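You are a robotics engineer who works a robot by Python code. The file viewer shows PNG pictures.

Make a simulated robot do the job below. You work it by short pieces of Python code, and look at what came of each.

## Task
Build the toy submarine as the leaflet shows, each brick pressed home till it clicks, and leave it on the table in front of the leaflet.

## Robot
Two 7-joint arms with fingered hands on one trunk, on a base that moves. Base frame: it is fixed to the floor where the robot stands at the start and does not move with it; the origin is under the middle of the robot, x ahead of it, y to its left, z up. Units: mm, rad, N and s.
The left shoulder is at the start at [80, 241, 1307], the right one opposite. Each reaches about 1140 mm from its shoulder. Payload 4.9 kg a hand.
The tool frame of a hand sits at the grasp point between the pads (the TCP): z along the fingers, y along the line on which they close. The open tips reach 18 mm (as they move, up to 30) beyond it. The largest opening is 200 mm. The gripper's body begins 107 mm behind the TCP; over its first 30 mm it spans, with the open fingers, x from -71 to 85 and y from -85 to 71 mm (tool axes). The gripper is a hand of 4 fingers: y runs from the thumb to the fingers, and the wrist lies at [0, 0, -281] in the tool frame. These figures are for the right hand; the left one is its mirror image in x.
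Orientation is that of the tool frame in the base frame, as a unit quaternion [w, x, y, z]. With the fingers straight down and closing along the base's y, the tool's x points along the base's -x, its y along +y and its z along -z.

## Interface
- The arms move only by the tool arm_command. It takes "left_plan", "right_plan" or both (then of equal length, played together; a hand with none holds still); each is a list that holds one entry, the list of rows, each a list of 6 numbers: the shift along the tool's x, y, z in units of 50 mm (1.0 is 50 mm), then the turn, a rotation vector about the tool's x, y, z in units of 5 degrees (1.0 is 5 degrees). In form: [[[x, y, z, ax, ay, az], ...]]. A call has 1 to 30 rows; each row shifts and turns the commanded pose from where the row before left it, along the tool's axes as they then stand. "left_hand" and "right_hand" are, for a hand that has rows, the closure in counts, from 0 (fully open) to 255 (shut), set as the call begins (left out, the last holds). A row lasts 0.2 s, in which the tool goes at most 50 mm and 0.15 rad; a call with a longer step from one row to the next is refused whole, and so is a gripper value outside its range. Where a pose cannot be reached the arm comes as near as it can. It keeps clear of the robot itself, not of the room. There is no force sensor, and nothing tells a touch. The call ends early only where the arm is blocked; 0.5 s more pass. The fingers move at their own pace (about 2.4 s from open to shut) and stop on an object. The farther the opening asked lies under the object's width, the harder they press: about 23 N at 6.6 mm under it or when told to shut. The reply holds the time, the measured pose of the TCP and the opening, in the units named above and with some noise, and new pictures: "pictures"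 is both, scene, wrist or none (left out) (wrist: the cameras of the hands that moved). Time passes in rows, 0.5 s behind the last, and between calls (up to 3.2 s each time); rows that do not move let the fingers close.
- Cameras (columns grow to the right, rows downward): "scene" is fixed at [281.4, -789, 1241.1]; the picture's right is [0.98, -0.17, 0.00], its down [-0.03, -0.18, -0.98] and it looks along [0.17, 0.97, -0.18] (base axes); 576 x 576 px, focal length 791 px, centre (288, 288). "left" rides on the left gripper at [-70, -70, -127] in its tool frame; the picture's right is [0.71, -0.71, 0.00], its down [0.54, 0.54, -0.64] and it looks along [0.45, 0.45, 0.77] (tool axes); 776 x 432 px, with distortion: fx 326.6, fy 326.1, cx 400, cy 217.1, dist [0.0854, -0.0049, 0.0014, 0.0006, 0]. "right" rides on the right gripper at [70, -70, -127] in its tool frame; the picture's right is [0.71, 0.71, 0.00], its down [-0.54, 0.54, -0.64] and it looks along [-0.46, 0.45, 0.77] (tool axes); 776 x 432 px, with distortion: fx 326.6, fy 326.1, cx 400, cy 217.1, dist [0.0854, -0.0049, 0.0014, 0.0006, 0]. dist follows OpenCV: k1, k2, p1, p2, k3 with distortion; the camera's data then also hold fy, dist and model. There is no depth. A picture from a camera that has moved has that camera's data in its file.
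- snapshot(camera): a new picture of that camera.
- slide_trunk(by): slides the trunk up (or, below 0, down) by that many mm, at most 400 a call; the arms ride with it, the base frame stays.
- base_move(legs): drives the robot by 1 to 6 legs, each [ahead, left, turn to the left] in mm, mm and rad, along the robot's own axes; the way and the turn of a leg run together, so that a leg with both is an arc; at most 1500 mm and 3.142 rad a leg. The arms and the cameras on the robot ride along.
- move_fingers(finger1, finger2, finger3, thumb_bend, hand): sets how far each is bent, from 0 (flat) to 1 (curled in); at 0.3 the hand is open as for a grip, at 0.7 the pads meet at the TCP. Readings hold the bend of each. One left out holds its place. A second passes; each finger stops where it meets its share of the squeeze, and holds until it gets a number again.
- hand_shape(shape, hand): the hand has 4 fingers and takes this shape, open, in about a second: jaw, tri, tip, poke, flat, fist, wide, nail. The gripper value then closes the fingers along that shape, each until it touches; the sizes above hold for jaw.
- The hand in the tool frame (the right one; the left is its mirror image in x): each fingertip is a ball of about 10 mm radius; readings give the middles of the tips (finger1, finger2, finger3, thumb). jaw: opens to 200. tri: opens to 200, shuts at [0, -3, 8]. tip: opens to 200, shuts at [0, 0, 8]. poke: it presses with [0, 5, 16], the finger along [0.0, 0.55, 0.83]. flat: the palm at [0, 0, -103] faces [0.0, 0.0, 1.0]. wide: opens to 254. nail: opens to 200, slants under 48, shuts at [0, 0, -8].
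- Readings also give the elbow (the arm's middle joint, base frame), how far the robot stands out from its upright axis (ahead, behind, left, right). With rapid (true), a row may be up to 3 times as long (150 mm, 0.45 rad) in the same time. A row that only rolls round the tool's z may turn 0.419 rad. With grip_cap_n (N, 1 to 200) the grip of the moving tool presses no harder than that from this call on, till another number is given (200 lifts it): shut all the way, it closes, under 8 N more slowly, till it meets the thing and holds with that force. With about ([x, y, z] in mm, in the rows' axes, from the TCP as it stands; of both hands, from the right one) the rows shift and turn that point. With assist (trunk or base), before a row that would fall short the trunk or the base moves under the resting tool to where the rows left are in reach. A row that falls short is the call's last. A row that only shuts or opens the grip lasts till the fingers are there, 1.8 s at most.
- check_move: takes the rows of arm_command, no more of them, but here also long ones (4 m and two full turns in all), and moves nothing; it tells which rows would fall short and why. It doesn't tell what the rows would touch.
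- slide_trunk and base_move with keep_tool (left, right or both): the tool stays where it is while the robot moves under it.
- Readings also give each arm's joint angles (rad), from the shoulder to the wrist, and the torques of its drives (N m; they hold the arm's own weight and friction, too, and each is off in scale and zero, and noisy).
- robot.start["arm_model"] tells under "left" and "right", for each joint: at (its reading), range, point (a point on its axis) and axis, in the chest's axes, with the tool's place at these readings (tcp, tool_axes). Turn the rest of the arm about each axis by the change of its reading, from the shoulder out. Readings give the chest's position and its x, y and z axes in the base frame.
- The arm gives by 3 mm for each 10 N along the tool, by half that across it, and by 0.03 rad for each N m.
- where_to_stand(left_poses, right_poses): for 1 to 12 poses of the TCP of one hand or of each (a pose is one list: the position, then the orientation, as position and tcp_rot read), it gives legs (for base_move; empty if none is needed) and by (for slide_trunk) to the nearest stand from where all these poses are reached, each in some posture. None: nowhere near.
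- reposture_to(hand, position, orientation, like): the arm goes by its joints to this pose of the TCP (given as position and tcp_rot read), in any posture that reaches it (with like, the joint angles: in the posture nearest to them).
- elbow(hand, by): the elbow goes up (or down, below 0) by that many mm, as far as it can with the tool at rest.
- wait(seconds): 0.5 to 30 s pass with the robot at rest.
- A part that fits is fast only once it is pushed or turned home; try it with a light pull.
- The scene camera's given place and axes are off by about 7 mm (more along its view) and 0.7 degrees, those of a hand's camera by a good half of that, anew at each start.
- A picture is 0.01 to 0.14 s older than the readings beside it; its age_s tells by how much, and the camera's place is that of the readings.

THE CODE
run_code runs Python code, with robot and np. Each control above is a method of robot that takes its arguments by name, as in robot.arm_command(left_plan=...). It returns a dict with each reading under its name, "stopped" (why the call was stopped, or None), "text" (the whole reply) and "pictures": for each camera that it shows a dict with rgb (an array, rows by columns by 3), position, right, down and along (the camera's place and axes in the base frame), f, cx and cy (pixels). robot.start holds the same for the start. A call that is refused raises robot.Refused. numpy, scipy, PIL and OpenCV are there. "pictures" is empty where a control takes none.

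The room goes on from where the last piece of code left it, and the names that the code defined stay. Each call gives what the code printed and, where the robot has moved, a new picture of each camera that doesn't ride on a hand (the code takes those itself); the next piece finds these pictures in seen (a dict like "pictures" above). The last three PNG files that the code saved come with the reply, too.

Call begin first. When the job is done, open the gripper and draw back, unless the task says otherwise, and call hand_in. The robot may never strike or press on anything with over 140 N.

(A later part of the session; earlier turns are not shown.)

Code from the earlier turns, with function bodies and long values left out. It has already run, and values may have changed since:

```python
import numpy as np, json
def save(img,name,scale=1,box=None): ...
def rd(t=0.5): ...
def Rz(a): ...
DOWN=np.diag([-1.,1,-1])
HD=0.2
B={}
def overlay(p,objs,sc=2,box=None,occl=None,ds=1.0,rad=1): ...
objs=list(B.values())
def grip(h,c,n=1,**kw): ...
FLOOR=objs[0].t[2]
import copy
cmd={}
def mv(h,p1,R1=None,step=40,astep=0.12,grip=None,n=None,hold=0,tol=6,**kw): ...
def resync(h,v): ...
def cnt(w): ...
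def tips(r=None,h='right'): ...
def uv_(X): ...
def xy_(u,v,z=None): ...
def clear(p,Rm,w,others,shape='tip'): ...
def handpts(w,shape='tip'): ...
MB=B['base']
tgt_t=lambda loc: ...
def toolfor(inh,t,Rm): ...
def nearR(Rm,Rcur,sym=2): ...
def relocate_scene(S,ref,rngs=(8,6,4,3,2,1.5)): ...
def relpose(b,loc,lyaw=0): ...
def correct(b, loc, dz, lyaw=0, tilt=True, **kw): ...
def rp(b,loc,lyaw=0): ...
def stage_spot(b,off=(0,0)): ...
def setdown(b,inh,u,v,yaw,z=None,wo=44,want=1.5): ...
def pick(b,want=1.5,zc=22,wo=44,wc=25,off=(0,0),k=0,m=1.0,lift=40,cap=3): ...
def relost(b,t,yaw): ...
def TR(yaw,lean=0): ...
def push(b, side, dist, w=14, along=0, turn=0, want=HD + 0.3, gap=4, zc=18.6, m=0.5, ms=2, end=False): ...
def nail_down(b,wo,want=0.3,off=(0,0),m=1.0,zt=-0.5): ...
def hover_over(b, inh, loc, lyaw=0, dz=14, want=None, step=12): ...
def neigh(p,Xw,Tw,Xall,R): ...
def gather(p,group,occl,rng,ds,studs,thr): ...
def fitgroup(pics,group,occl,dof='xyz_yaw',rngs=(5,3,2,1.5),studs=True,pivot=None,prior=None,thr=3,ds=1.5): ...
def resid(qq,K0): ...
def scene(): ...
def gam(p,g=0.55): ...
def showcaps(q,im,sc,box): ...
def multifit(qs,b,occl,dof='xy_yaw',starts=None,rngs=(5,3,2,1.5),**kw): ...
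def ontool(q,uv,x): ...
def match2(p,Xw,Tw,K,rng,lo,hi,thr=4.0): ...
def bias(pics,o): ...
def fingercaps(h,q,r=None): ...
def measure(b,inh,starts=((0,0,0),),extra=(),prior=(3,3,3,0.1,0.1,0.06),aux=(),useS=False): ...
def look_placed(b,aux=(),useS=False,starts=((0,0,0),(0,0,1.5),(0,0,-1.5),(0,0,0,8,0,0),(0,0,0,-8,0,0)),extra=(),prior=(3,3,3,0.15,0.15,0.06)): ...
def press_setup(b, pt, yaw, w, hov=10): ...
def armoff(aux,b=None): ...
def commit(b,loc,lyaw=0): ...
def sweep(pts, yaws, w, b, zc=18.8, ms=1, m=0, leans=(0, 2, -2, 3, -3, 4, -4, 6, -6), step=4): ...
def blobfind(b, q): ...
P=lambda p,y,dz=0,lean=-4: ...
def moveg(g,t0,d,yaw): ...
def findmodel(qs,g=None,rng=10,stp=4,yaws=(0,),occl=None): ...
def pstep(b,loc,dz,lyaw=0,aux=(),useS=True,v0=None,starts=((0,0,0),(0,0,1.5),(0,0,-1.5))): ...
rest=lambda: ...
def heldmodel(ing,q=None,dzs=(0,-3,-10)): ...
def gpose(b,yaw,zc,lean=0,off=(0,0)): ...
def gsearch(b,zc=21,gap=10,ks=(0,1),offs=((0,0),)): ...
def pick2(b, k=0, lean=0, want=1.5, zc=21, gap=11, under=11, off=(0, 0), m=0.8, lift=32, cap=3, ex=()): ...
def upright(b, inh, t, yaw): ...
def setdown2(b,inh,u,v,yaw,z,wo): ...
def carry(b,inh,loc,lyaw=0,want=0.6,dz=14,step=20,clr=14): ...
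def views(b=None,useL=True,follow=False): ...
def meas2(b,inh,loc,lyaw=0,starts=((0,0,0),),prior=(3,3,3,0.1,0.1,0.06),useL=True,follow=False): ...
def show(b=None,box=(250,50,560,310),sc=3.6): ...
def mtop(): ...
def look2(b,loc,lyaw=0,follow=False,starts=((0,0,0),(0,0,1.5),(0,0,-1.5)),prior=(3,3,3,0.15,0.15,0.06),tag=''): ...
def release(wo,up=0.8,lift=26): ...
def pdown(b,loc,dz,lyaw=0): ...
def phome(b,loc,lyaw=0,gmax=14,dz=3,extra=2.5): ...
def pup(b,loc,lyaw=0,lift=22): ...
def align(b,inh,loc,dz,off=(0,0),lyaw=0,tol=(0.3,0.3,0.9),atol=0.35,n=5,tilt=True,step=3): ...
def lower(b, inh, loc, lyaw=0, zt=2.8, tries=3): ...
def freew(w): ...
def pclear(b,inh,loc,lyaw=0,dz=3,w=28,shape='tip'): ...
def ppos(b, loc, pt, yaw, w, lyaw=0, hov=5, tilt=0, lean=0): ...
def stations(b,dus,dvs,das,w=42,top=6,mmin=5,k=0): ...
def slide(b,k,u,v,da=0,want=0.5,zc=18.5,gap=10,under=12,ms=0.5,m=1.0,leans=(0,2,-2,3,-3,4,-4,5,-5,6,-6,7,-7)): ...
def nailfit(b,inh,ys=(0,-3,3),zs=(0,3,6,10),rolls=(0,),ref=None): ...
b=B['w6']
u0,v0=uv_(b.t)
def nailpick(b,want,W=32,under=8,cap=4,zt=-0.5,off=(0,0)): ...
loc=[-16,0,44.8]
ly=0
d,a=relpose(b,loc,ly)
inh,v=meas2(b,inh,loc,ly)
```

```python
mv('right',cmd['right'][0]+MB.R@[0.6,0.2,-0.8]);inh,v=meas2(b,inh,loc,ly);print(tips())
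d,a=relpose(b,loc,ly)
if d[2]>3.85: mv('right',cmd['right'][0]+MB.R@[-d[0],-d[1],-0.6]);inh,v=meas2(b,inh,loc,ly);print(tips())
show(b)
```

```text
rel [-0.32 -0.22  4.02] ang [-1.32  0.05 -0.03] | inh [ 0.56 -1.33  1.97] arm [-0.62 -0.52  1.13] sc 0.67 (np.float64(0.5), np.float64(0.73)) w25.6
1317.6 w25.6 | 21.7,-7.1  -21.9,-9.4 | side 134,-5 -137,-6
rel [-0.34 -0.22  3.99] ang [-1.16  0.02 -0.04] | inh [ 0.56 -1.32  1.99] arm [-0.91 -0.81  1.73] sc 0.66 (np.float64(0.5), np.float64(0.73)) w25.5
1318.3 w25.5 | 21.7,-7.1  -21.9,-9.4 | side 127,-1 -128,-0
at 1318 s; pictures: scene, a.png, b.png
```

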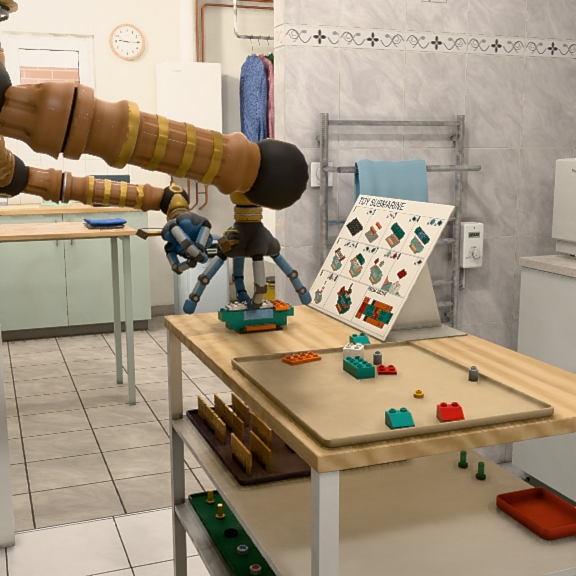

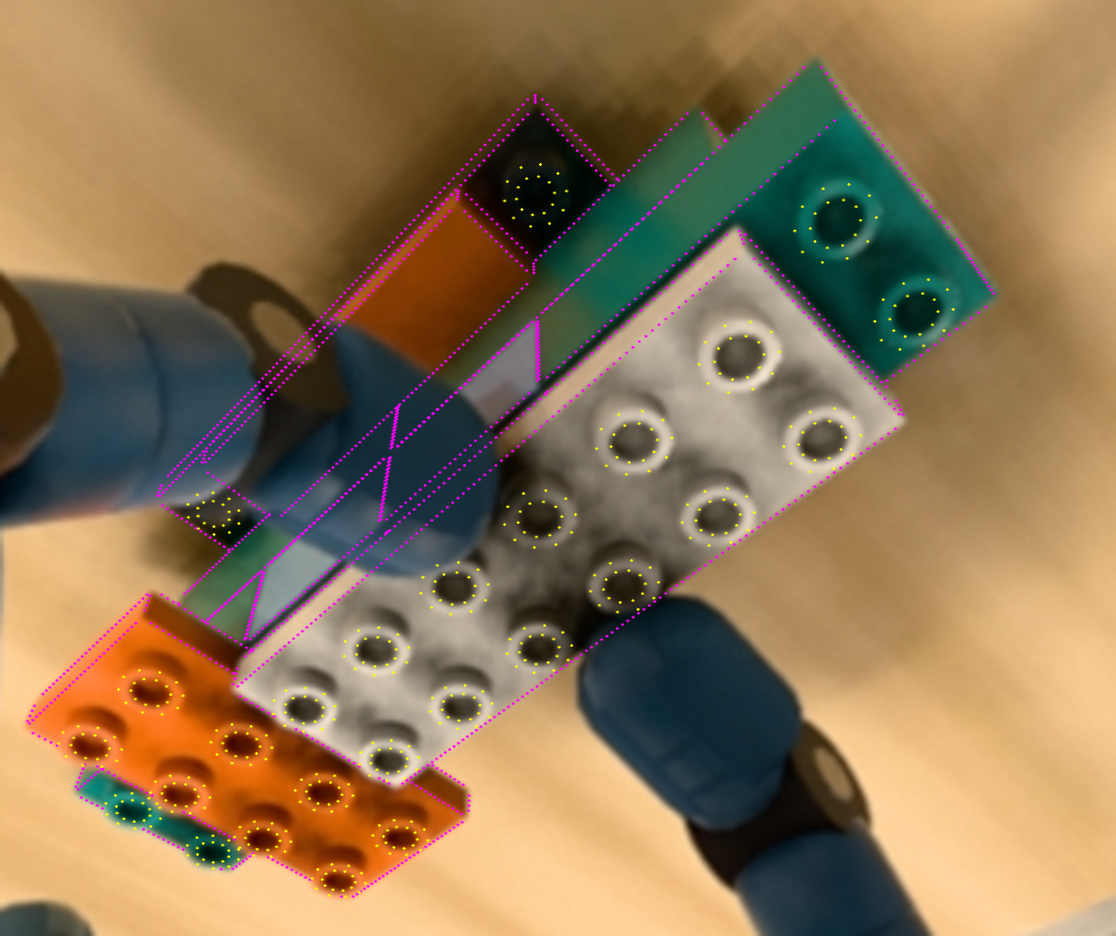

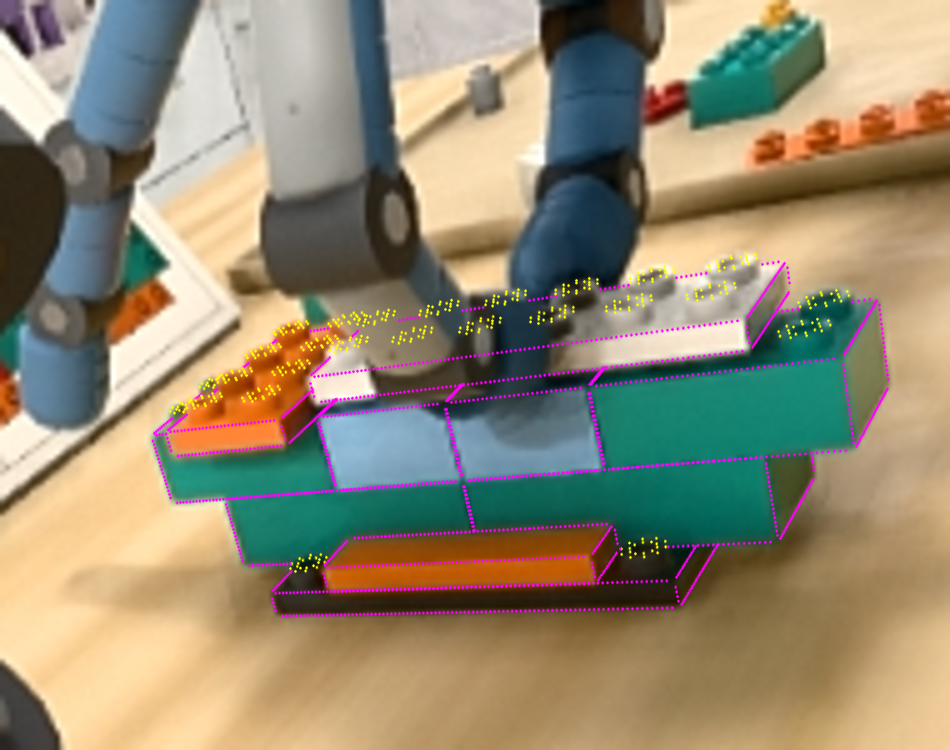

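```python
mv('right',cmd['right'][0]+MB.R@[-0.6,-0.4,1.2]);grip('right',cnt(40),2);rd();print(tips())
mv('right',cmd['right'][0]+[0,0,4],step=2)
look2(b,loc,ly,follow=True,starts=((0,0,0),(0,0,-1),(0,0,3)));show(b)
```

```text
1321.2 w40.1 | 29.7,-8.0  -29.3,-8.7 | side 143,-11 -146,-12
follow (np.float64(0.4358442508997569), array([-0.35,  0.39,  0.  ]))
 tcp 55.1 give [-0.99 -0.05  0.85] rel [-0.26 -0.18  3.93] ang [-0.98  0.02 -0.04] sc 0.70 (np.float64(0.52), np.float64(0.72)) 1322.1 w40.1 | 29.7,-8.0  -29.3,-8.7
at 1322 s; pictures: scene, a.png, b.png
```

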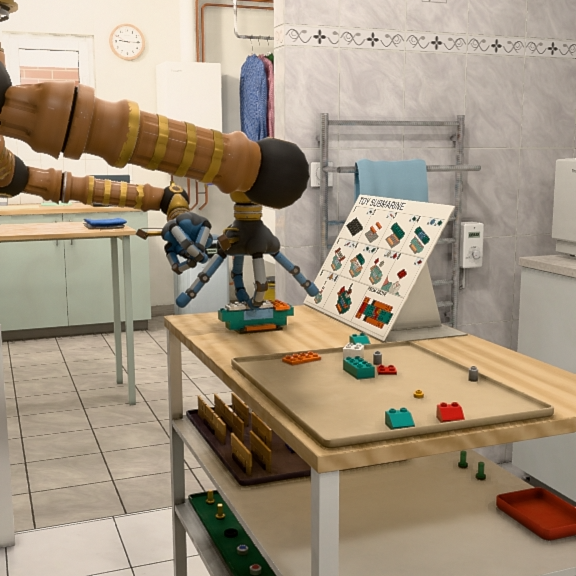

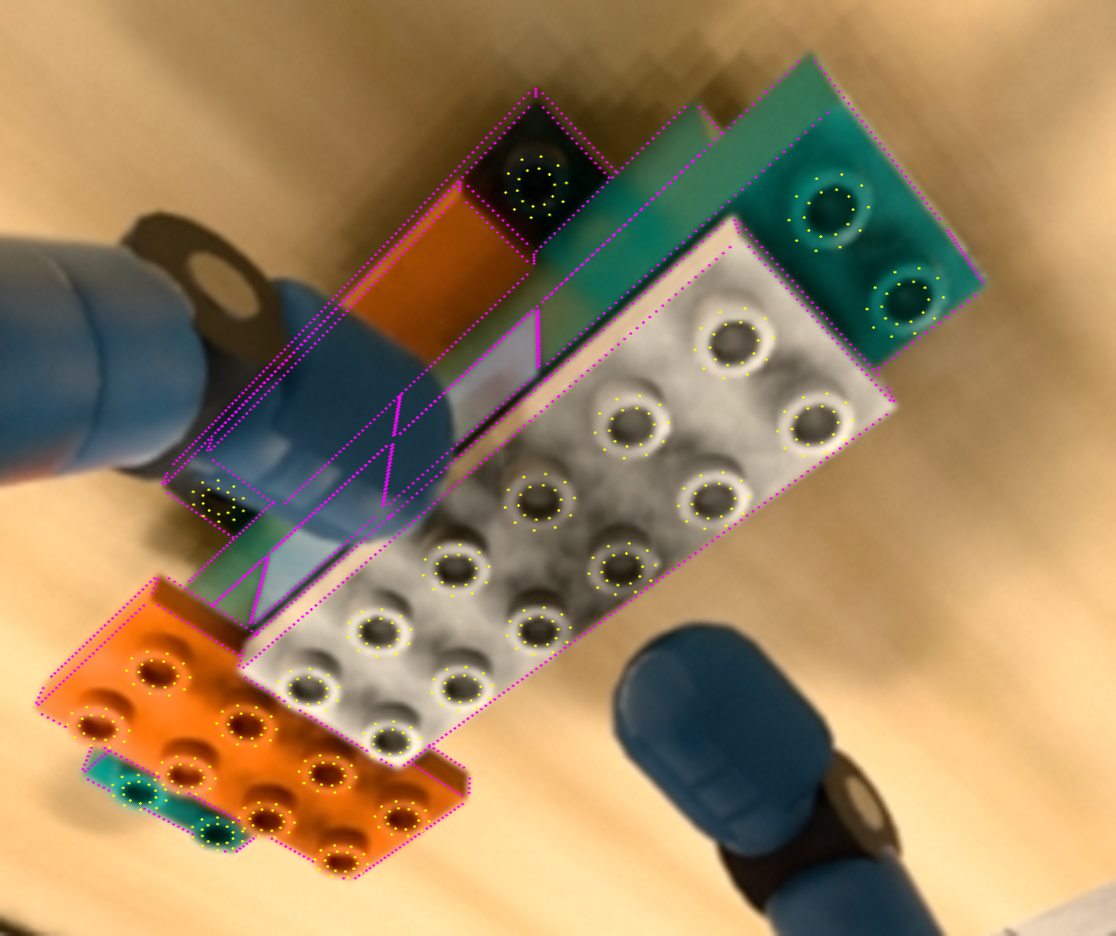

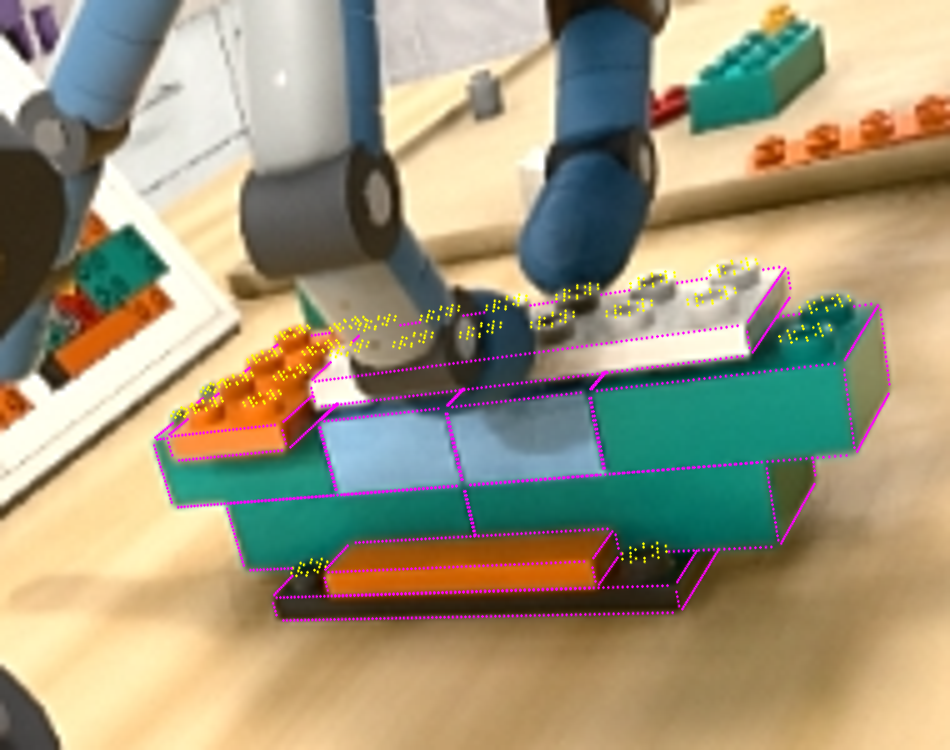

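```python
mv('right',cmd['right'][0]+[0,0,30],step=10)
ppos(b,loc,[-16,0,44.8+3.6+6.4],HD+np.pi/2,44)
pdown(b,loc,4)
ok=phome(b,loc,gmax=15,dz=3,extra=2.5)
if ok: pup(b,loc);commit(b,loc)
show(b)
```

```text
follow (np.float64(0.4345697335048574), array([0.47, 0.19, 0.  ]))
over tcp 81.5 give [-2.87 -0.25  0.38] rel [-0.1  -0.06  3.89] ang [-0.95  0.14  0.07] sc 0.68 (np.float64(0.57), np.float64(0.71)) 1333.7 w44.2 | 30.8,8.2  -31.5,7.8 
near tcp 76.8 give [ 0.4   0.51 -0.32] rel [-0.15 -0.06  3.87] ang [-0.95  0.17  0.06] sc 0.69 (np.float64(0.59), np.float64(0.71)) 1334.6 w44.2 | 30.8,8.2  -31.5,7.8 
press tcp 74.6 give [-0.34  0.36  5.52] rel [-0.09 -0.06  3.56] ang [-0.25 -0.6   0.08] sc 0.69 (np.float64(0.57), np.float64(0.71)) 1336.4 w44.5 | 30.8,6.7  -30.8,9.1 
press tcp 73.9 give [-0.64  0.8   7.83] rel [-0.1  -0.08  3.32] ang [-0.45 -1.31  0.07] sc 0.69 (np.float64(0.56), np.float64(0.71)) 1337.3 w43.2 | 29.9,6.7  -30.8,9.1 
press tcp 72.2 give [-1.16  0.52  9.14] rel [-0.06 -0.05  2.47] ang [-0.13 -2.81  0.07] sc 0.68 (np.float64(0.56), np.float64(0.71)) 1338.2 w44.7 | 29.9,6.7  -29.8,7.6 
press tcp 72.1 give [-1.18  0.8  11.98] rel [-0.03 -0.04  2.23] ang [-0.4  -2.59  0.09] sc 0.67 (np.float64(0.56), np.float64(0.71)) 1339.1 w43.9 | 29.9,6.7  -29.8,7.6 
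press tcp 71.8 give [-1.24  0.79 14.69] rel [-0.08 -0.02  1.81] ang [-0.26 -2.15  0.11] sc 0.67 (np.float64(0.55), np.float64(0.72)) 1340.0 w43.2 | 29.9,6.7  -31.0,7.2 
press tcp 71.4 give [-1.83  0.78 17.33] rel [-0.11 -0.    1.68] ang [-0.28 -2.02  0.08] sc 0.67 (np.float64(0.54), np.float64(0.71)) 1340.9 w44.0 | 29.9,6.7  -31.0,7.2 
halt
at 1341 s; pictures: scene, a.png, b.png
```

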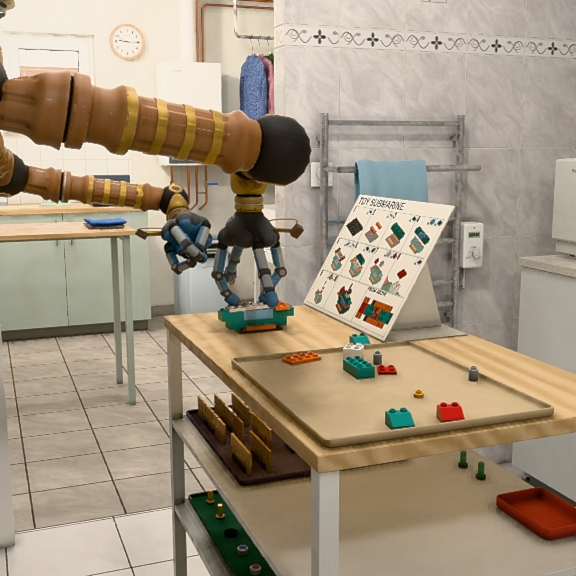

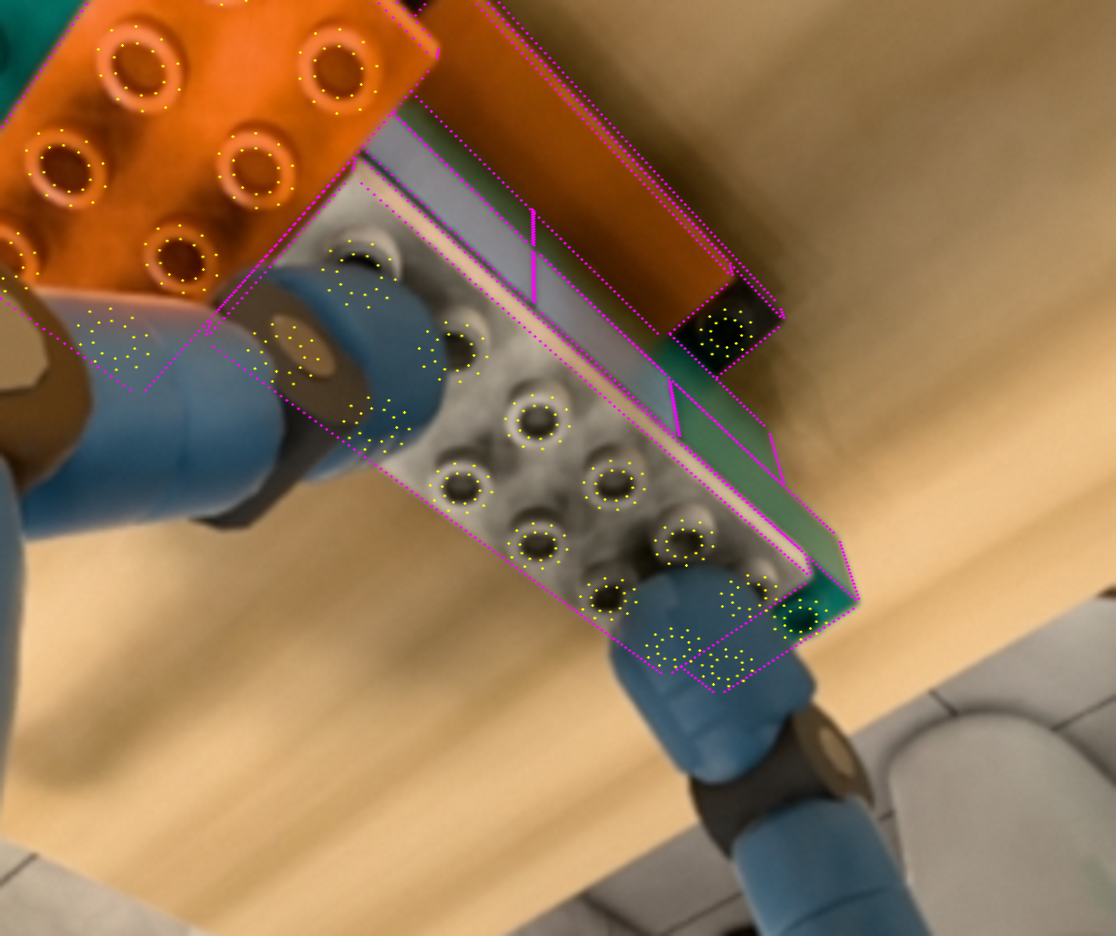

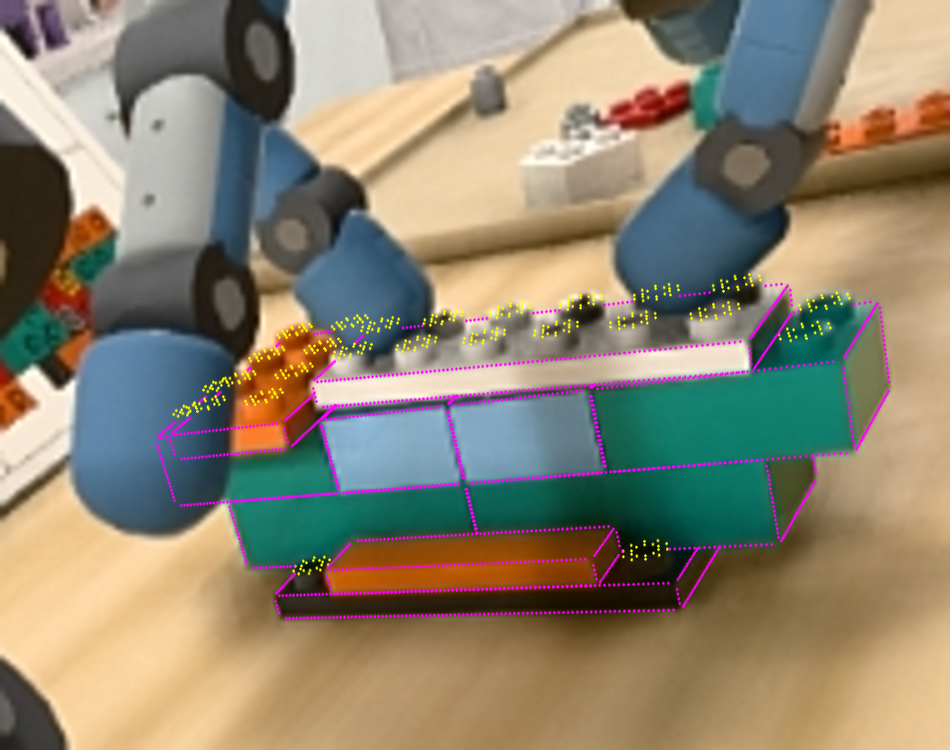

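```python
pup(b,loc)
ppos(b,loc,[16,0,44.8+2.8+6.4+3.5],HD,0)
pdown(b,loc,4)
ok=phome(b,loc,gmax=13,dz=3,extra=2.5)
show(b)
```

```text
follow (np.float64(0.3798656216604953), array([3.06, 0.57, 0.  ]))
free tcp 96.8 give [-1.26  0.12  0.36] rel [-0.13 -0.2   1.69] ang [-0.6  -1.98  0.22] sc 0.52 (np.float64(0.38), np.float64(0.7)) 1344.4 w44.1 | 31.8,8.2  -31.4,8.1 
follow (np.float64(0.48764202861562966), array([6.03, 0.1 , 0.  ]))
over tcp 84.4 give [ 2.04 -0.65  0.65] rel [-0.01 -0.06  1.67] ang [-0.29 -1.89  0.11] sc 0.71 (np.float64(0.54), np.float64(0.71)) 1351.8 w0.1 | 8.2,8.4  -6.0,8.0 
near tcp 79.8 give [-0.09  0.29  0.02] rel [ 0.03 -0.04  1.69] ang [-0.1  -1.87  0.12] sc 0.71 (np.float64(0.53), np.float64(0.73)) 1352.8 w0.1 | 8.2,8.4  -6.0,8.0 
press tcp 74.8 give [0.38 0.29 3.03] rel [ 0.03 -0.02  1.67] ang [-0.24 -1.87  0.14] sc 0.71 (np.float64(0.54), np.float64(0.73)) 1354.8 w0.1 | 7.1,7.9  -6.0,8.0 
press tcp 74.7 give [0.47 0.35 5.87] rel [-0.02 -0.    1.63] ang [-0.21 -1.81  0.16] sc 0.71 (np.float64(0.53), np.float64(0.72)) 1355.8 w0.1 | 7.1,7.9  -6.0,8.0 
press tcp 72.5 give [0.82 0.26 6.7 ] rel [-0.08 -0.03  0.64] ang [-0.38  0.2   0.09] sc 0.70 (np.float64(0.53), np.float64(0.7)) 1356.7 w0.1 | 7.1,7.9  -6.0,8.0 
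press tcp 72.2 give [0.9  0.24 9.38] rel [-0.1  -0.09  0.53] ang [-0.38  0.48  0.09] sc 0.71 (np.float64(0.56), np.float64(0.72)) 1357.5 w0.1 | 7.1,7.9  -6.0,8.0 
press tcp 72.1 give [ 0.94  0.24 12.28] rel [-0.1  -0.06  0.46] ang [-0.09  0.52  0.07] sc 0.70 (np.float64(0.56), np.float64(0.72)) 1358.5 w0.1 | 7.1,7.9  -6.0,8.0 
press tcp 72.0 give [ 0.97  0.27 15.23] rel [-0.1  -0.06  0.49] ang [-0.11  0.5   0.06] sc 0.70 (np.float64(0.56), np.float64(0.72)) 1359.3 w0.1 | 7.1,7.9  -6.0,8.0 
halt
at 1359 s; pictures: scene, a.png, b.png
```

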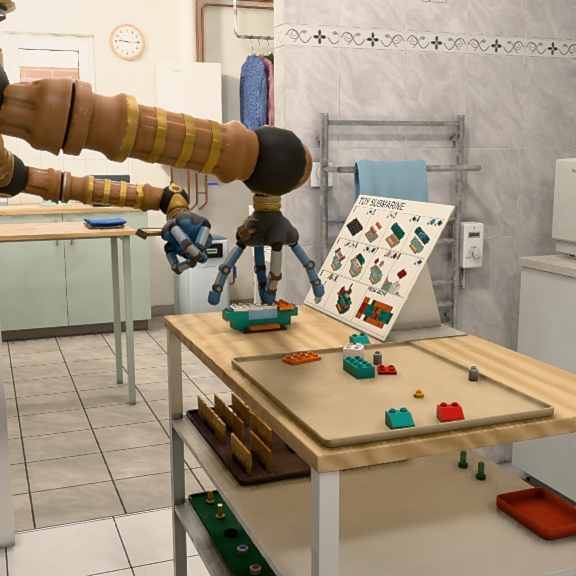

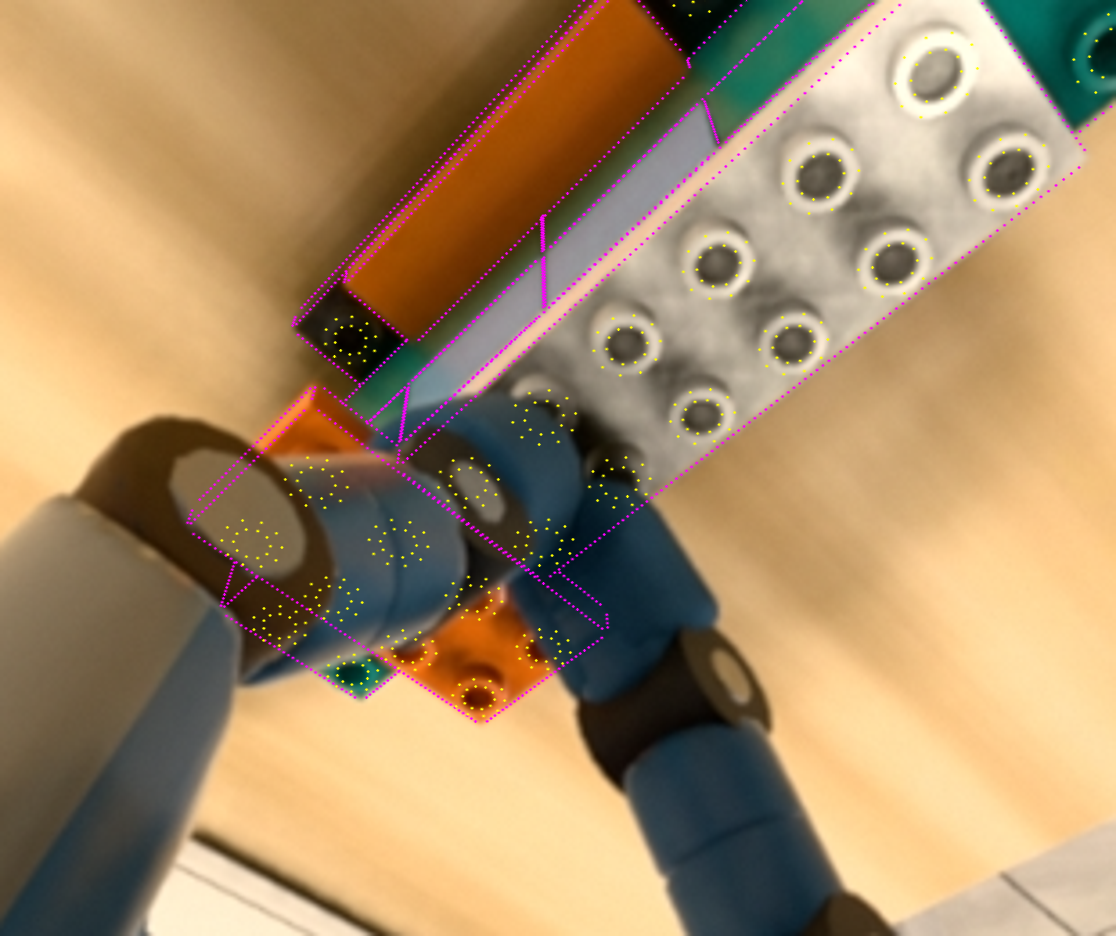

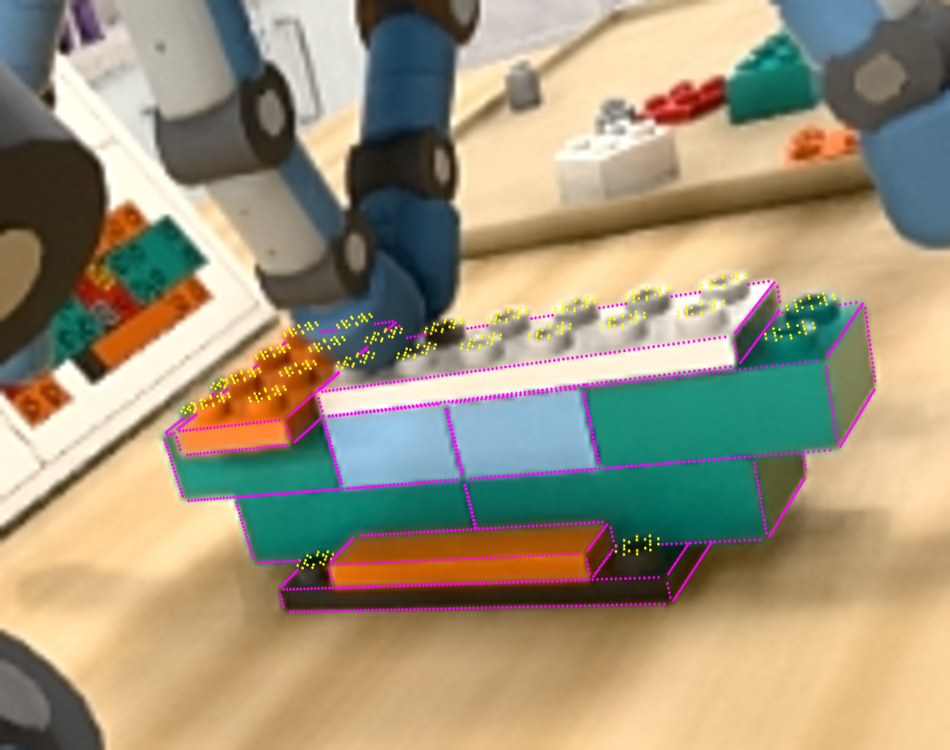

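```python
pup(b,loc,lift=12)
for x in (-46,-16):
    ppos(b,loc,[x,0,44.8+0.8+6.4+3.5],HD,0)
    pdown(b,loc,5);pdown(b,loc,4);pdown(b,loc,4 if x<-20 else 6)
    pup(b,loc,lift=12)
show(b)
```

```text
follow (np.float64(0.5321717741340469), array([ 0.09, -0.42,  0.  ]))
free tcp 87.6 give [0.41 0.03 0.56] rel [-0.08 -0.13  0.59] ang [-0.33  0.47  0.04] sc 0.71 (np.float64(0.56), np.float64(0.72)) 1362.3 w0.1 | 8.1,7.8  -6.0,8.0 
follow (np.float64(0.4918151525071277), array([-0.13, -0.41,  0.  ]))
over tcp 82.3 give [-0.02 -0.97  0.5 ] rel [-0.05 -0.06  0.52] ang [-0.06  0.45 -0.07] sc 0.60 (np.float64(0.5), np.float64(0.71)) 1366.3 w0.1 | 8.1,7.8  -6.0,8.0 
near tcp 77.4 give [ 0.37  0.74 -0.38] rel [-0.06 -0.09  0.53] ang [-0.11  0.43 -0.05] sc 0.60 (np.float64(0.48), np.float64(0.71)) 1367.2 w0.1 | 8.1,7.8  -6.0,8.0 
press tcp 72.8 give [-0.35 -0.26  3.99] rel [-0.15 -0.14  0.62] ang [-0.42  0.39 -0.11] sc 0.59 (np.float64(0.49), np.float64(0.7)) 1369.3 w0.1 | 8.1,7.8  -6.0,8.0 
press tcp 72.1 give [-0.39 -0.17  7.28] rel [-0.01  0.03  0.09] ang [ 0.74 -0.19 -0.1 ] sc 0.60 (np.float64(0.49), np.float64(0.71)) 1370.2 w0.1 | 6.8,8.1  -6.0,8.0 
press tcp 72.0 give [-0.4  -0.13 11.17] rel [-0.07 -0.1   0.29] ang [-0.29 -0.27 -0.08] sc 0.58 (np.float64(0.49), np.float64(0.71)) 1371.1 w0.1 | 6.8,8.1  -6.0,8.0 
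follow (np.float64(0.4842582659738372), array([-0.4 ,  1.29,  0.  ]))
free tcp 87.0 give [-0.53  1.72  0.07] rel [-0.02 -0.11  0.29] ang [-0.18 -0.24 -0.09] sc 0.60 (np.float64(0.46), np.float64(0.73)) 1373.7 w0.1 | 7.4,8.1  -6.0,8.0 
follow (np.float64(0.43999545276642943), array([-0.77, -1.13,  0.  ]))
over tcp 83.1 give [-1.74  0.05  1.28] rel [ 0.07 -0.03  0.3 ] ang [-0.25 -0.4  -0.01] sc 0.66 (np.float64(0.53), np.float64(0.72)) 1377.2 w0.1 | 7.4,8.1  -6.0,8.0 
near tcp 77.6 give [ 0.25 -0.21 -0.2 ] rel [-0.05 -0.09  0.32] ang [-0.37 -0.32 -0.07] sc 0.65 (np.float64(0.54), np.float64(0.73)) 1378.1 w0.1 | 7.4,8.1  -6.0,8.0 
press tcp 72.4 give [0.01 0.72 3.63] rel [-0.17 -0.09  0.39] ang [-0.6  -0.26 -0.01] sc 0.65 (np.float64(0.51), np.float64(0.73)) 1380.1 w0.1 | 7.0,7.7  -6.0,8.0 
press tcp 72.3 give [0.08 0.78 7.53] rel [-0.18 -0.08  0.37] ang [-0.63 -0.24  0.  ] sc 0.65 (np.float64(0.52), np.float64(0.73)) 1381.0 w0.1 | 7.0,7.7  -6.0,8.0 
press tcp 72.1 give [ 0.05  0.69 13.35] rel [-0.26 -0.09  0.28] ang [-0.64 -0.13  0.03] sc 0.65 (np.float64(0.52), np.float64(0.74)) 1382.1 w0.1 | 7.0,7.7  -6.0,8.0 
follow (np.float64(0.4899092661048278), array([1.56, 0.16, 0.  ]))
free tcp 87.0 give [ 1.88  0.2  -0.19] rel [-0.05 -0.01  0.24] ang [-0.21 -0.19 -0.  ] sc 0.66 (np.float64(0.55), np.float64(0.73)) 1384.9 w0.1 | 7.7,7.9  -6.0,8.0
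at 1385 s; pictures: scene, a.png, b.png
```

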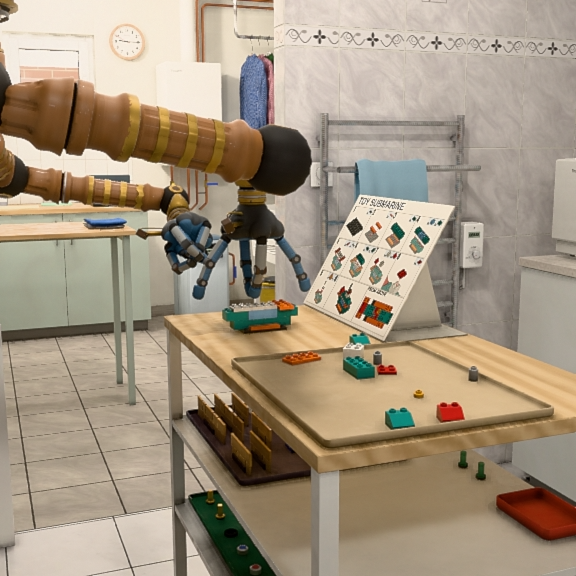

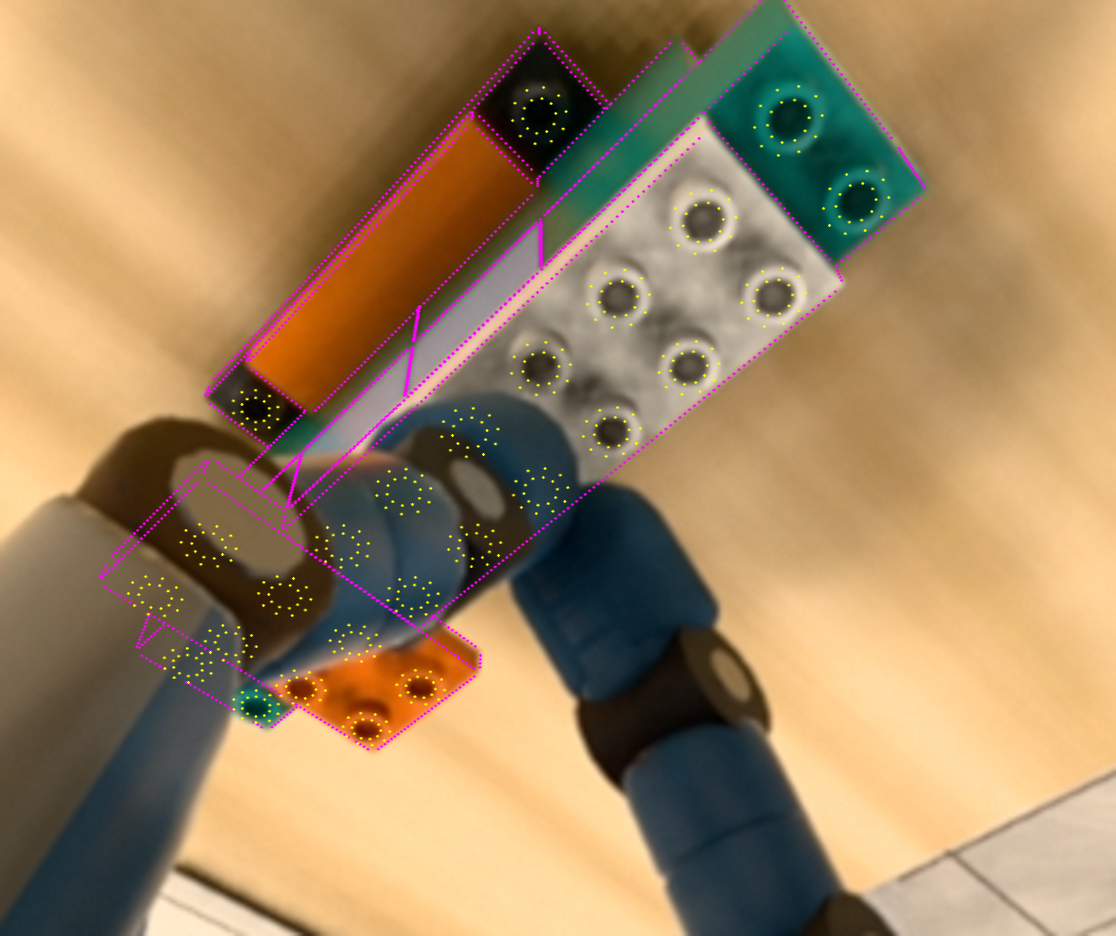

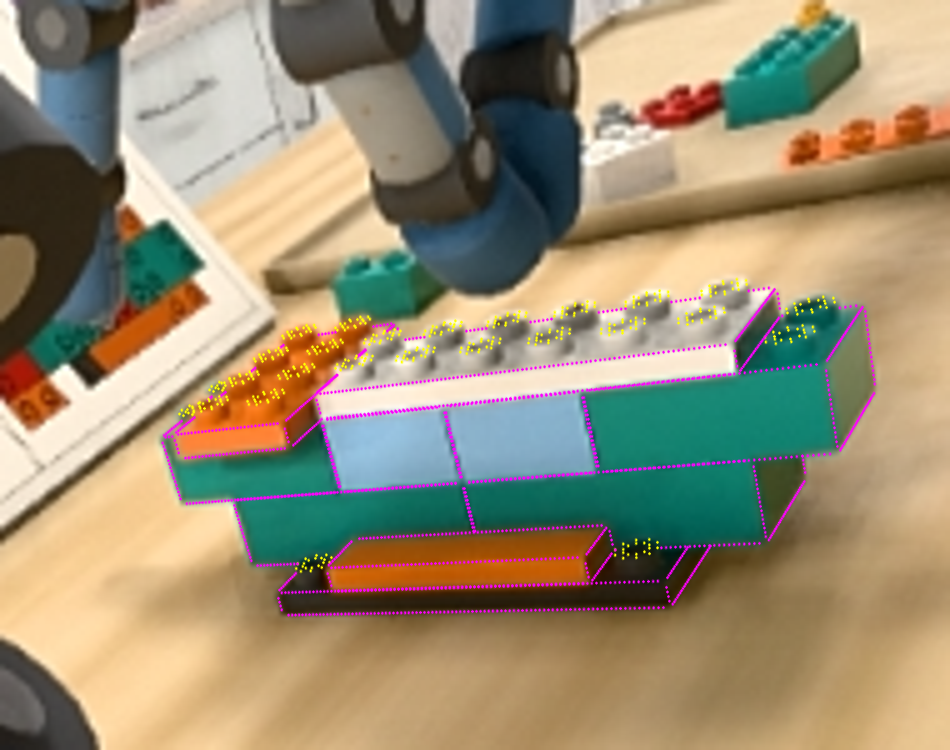

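```python
commit(b,loc)
b=B['orB'];print(uv_(MB.t),np.degrees(MB.yaw-HD))
stations(b,range(-70,41,10),range(-110,-19,10),(0,-15,15,-30,30,45,-45),top=8,mmin=6)
gsearch(b,zc=18.5,ks=(1,))
```

```text
[164.44 689.45] 0.227222763735454
orB (0, -20, 45, [(13.8, 'rim'), (31.7, 'rim')])
orB (-10, -20, 45, [(13.9, 'rim'), (22.9, 'rim')])
orB (10, -20, 45, [(13.7, 'rim'), (31.8, 'rim')])
orB (-20, -20, 45, [(13.9, 'rim'), (12.9, 'rim')])
orB (20, -20, 45, [(13.6, 'rim'), (31.8, 'rim')])
orB (0, -30, 45, [(7.2, 't4C'), (21.7, 'rim')])
orB (-10, -30, 45, [(6.7, 't4C'), (21.6, 'rim')])
orB (10, -30, 45, [(7.7, 't4C'), (21.8, 'rim')])
orB k 1 off (0, 0) yaw 1.99 [(10.1, 'rim'), (-1.6, 't4C')] best lean (6, [(9.3, 'rim'), (3.7, 't4C')])
at 1385 s; pictures: none, as the robot has not moved
```

```python
def slidechk(b,k,u,v,da,zc=18.5,gap=10,under=12):
    W=(b.ny if k==0 else b.nx)*16;oth=[o for o in objs if o is not b];dk=k*np.pi/2
    t1=xy_(u,v,FLOOR);y1=b.yaw+np.radians(da)
    P=lambda t,y,ln,dz=0:(t+[0,0,zc-8+dz]-TR(y+dk,ln)@[0,0,8],TR(y+dk,ln))
    path=[(b.t+(t1-b.t)*s,b.yaw+(y1-b.yaw)*s) for s in np.linspace(0,1,11)];r=[]
    for ln in (0,2,-2,4,-4,5,-5,6,-6,7,-7):
        cs=[clear(*P(t,y,ln),W+(gap if i in(0,10) else -under),oth) for i,(t,y) in enumerate(path)];r.append((min(c[1] for c in cs),ln,min(c[0] for c in cs)))
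    return max(r),clear(t1+[0,0,-0.5],Rz(y1)@DOWN,42,oth,'nail')
for u,v,da in [(130,383,45),(120,383,45),(110,383,45),(120,383,38),(100,380,45),(100,370,60),(90,360,60)]: print(u,v,da,slidechk(b,1,u,v,da))
```

```text
130 383 45 (((-3.5, 'rim'), 7, (1.0, 'rim')), [(13.5, 't4C'), (22.6, 'rim')])
120 383 45 (((-2.4, 'rim'), 7, (1.0, 'rim')), [(14.7, 't4C'), (12.7, 'rim')])
110 383 45 (((-1.3, 't4C'), 7, (1.0, 'rim')), [(16.4, 'rim'), (2.7, 'rim')])
120 383 38 (((-1.3, 't4C'), 7, (3.2, 'rim')), [(11.1, 'rim'), (-1.6, 'rim')])
100 380 45 (((-1.3, 't4C'), 7, (2.8, 'rim')), [(19.4, 'rim'), (-6.8, 'rim')])
100 370 60 (((-1.3, 't4C'), 7, (5.8, 'rim')), [(18.6, 'rim'), (27.2, 'rim')])
90 360 60 (((-1.3, 't4C'), 7, (9.1, 'rim')), [(9.5, 'rim'), (17.3, 'rim')])
at 1385 s; pictures: none, as the robot has not moved
```

```python
print(slidechk(b,1,95,372,0))
bb=copy.deepcopy(b);t_old=b.t.copy();b.t=xy_(95,372,FLOOR)
for u,v,da in [(100,370,60),(95,365,60),(100,365,55),(90,360,70),(100,360,75)]: print(u,v,da,slidechk(b,1,u,v,da),slidechk(b,0,u,v,da)[0])
b.t=t_old
```

```text
(((5.1, 't4C'), 7, (9.1, 'rim')), [(3.8, 'rim'), (-12.0, 'w2')])
100 370 60 (((-1.3, 't4C'), 7, (5.8, 'rim')), [(18.6, 'rim'), (27.2, 'rim')]) ((-9.3, 'w2'), -2, (17.2, 'rim'))
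95 365 60 (((-1.3, 't4C'), 7, (9.9, 'rim')), [(14.2, 'rim'), (22.3, 'rim')]) ((-8.8, 'rim'), -4, (17.2, 'rim'))
100 365 55 (((-1.3, 't4C'), 7, (11.2, 'rim')), [(17.9, 't4C'), (15.4, 'rim')]) ((-9.3, 'w2'), -2, (17.2, 'rim'))
90 360 70 (((-1.3, 't4C'), 7, (12.0, 'rim')), [(7.6, 'rim'), (22.5, 'rim')]) ((-9.3, 'w2'), -2, (17.2, 'rim'))
100 360 75 (((-1.3, 't4C'), 7, (12.0, 'rim')), [(16.8, 'rim'), (23.3, 'rim')]) ((-9.3, 'w2'), -2, (17.2, 'rim'))
at 1385 s; pictures: none, as the robot has not moved
```

```python
_hp=handpts
def handpts(w,shape='tip'):
    pin,side=_hp(w,shape)
    if LIGHT[0] and shape=='tip': side=np.array([[s*x,0,z,r] for s in(1,-1) for x,z,r in((145,-12,11),(135,-4,11),(135,-4,11),(120,-25,13))])
    return pin,side
LIGHT=[True]
print(slidechk(b,1,100,368,60))
mv('right',cmd['right'][0]+[0,0,20])
slide(b,1,100,368,60,want=2.4-np.pi if False else 2.4,leans=(0,3,-3,5,-5,6,-6,7,-7))
LIGHT[0]=False
print(clear(b.t+[0,0,-0.5],b.R@DOWN,42,[o for o in objs if o is not b],'nail'))
```

```text
(((4.6, 't4C'), 7, (7.4, 'rim')), [(18.7, 'rim'), (26.4, 'rim')])
lean 7 side (4.6, 't4C') pinch (7.4, 'rim') body 9.9
d [-1.05 -1.31  0.  ] rot [0.   0.   0.23] n 237 med 0.29 sc 0.52 sd [0.11 0.09 0.   0.   0.   0.27] [-2.7  -0.49 -0.2  -0.01  0.07  0.13]
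1399.4 w55.4 | 37.3,8.5  -38.2,8.0 | side 137,-6 -136,-6
1404.1 w56.7 | 37.3,8.5  -37.3,8.4 | side 136,-5 -136,-6
after 0.5822946108434314 [101.46 368.59] 71.85912227944449
[(19.8, 'rim'), (26.5, 'rim')]
at 1408 s; pictures: scene, a.png
```

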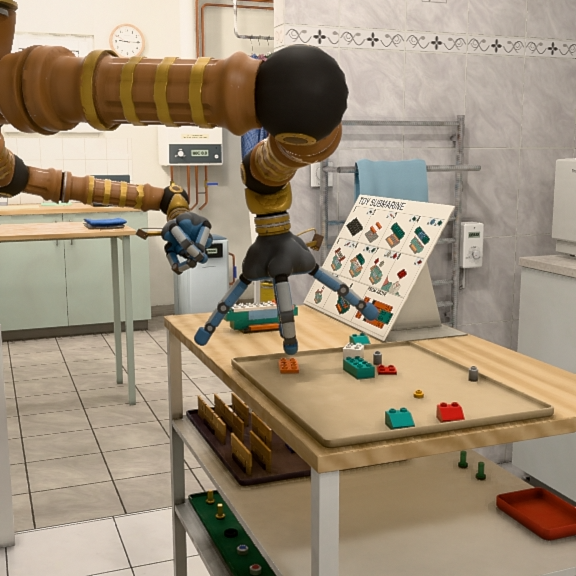

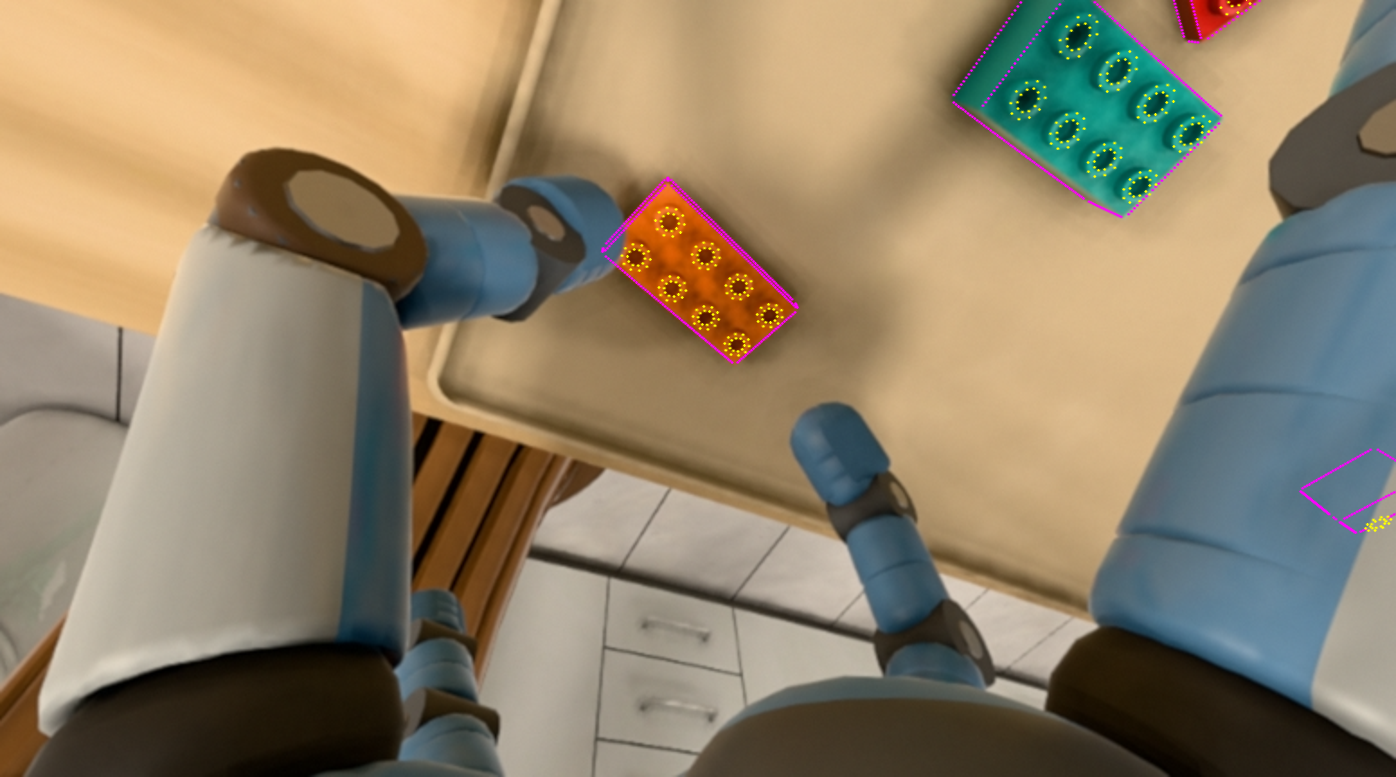

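```python
q,inh=nailpick(b,1.45)
loc=[-32,0,51.2];ly=np.pi/2
carry(b,inh,loc,ly,want=1.5,dz=14,step=16)
inh,v=meas2(b,inh,loc,ly,follow=True,starts=((0,0,0),(0,0,2)));resync('right',v)
inh=align(b,inh,loc,8,lyaw=ly,n=1)
inh=align(b,inh,loc,5.8,lyaw=ly,tol=(0.35,0.35,0.8),atol=0.5,n=4,step=1.5)
d,a=relpose(b,loc,ly);mv('right',cmd['right'][0]+MB.R@[-d[0],-d[1],0]-[0,0,d[2]-3.6],step=1.2);inh,v=meas2(b,inh,loc,ly);print(tips());show(b)
```

```text
approach orB d [-0.91 -0.23  0.  ] rot [0.   0.   0.44] n 219 med 0.30 sc 0.55 sd [0.08 0.11 0.   0.   0.   0.25] arm [-0.34  0.38 -0.13 -0.11 -0.    0.08]
clear [(19.8, 'rim'), (26.6, 'rim')]
down [ 0.4  -0.3   0.83  0.11  0.09 -0.25] [-0.19  0.36  0.33] [-0.1  0.1  0.2] 1421.8 w40.6 | 30.1,-7.7  -29.3,-8.0 | side 146,-12 -144,-11
1423.1 w28.8 | 22.9,-9.0  -22.9,-9.0 | side 136,-5 -134,-4
1424.1 w28.7 | 22.3,-8.7  -22.8,-8.1 | side 135,-4 -131,-1
sc 0.68 [-0.64 -0.86  1.88] [-0.65 -0.65 -0.  ] over floor 8.3 1425.2 w27.5 | 22.3,-9.2  -22.8,-8.1 | side 126,1 -129,0
sc 0.66 [-0.59 -0.99  2.14] [-2.21 -0.47  0.01] over floor 42.5 1426.9 w26.9 | 23.0,-7.7  -22.8,-8.1 | side 126,1 -129,0
tool yaw 1.46 -> 1.77
follow (np.float64(0.5119684830384251), array([-1.15,  0.72,  0.  ]))
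rel [ 2.76 -3.09 15.97] ang [-0.01  0.45 -0.15] | inh [-0.28 -0.94  2.52] arm [ 2.17 -1.4   2.34] sc 0.58 (np.float64(0.62), np.float64(0.74)) w25.0
rel [-0.45  0.15  7.88] ang [-0.19 -0.28  0.31] | inh [-0.25 -1.03  2.47] arm [-0.57  0.07 -0.17] sc 0.58 (np.float64(0.63), np.float64(0.73)) w25.0
rel [-0.01 -0.38  5.83] ang [ 0.   -1.04 -0.23] | inh [-0.29 -0.98  2.59] arm [ 0.13 -0.4   0.15] sc 0.60 (np.float64(0.64), np.float64(0.73)) w25.0
rel [ 0.32 -0.41  6.13] ang [-0.07  0.29 -0.19] | inh [-0.27 -1.28  2.44] arm [ 0.09 -0.37  0.19] sc 0.60 (np.float64(0.64), np.float64(0.72)) w25.3
rel [0.   0.91 6.02] ang [-0.08  0.4   0.26] | inh [-0.28 -1.25  2.5 ] arm [-0.15  0.89  0.27] sc 0.58 (np.float64(0.63), np.float64(0.72)) w25.2
rel [0.08 0.38 4.97] ang [0.02 0.55 0.18] | inh [-0.33 -1.19  2.58] arm [ 0.07  0.34 -0.76] sc 0.57 (np.float64(0.63), np.float64(0.7)) w25.2
rel [-0.05 -0.28  3.87] ang [0.13 0.12 0.08] | inh [-0.27 -1.3   2.62] arm [-0.09 -0.23  0.32] sc 0.58 (np.float64(0.63), np.float64(0.72)) w25.2
1439.2 w25.2 | 23.3,-8.7  -22.5,-8.1 | side 134,-4 -138,-7
at 1439 s; pictures: scene, a.png, b.png
```

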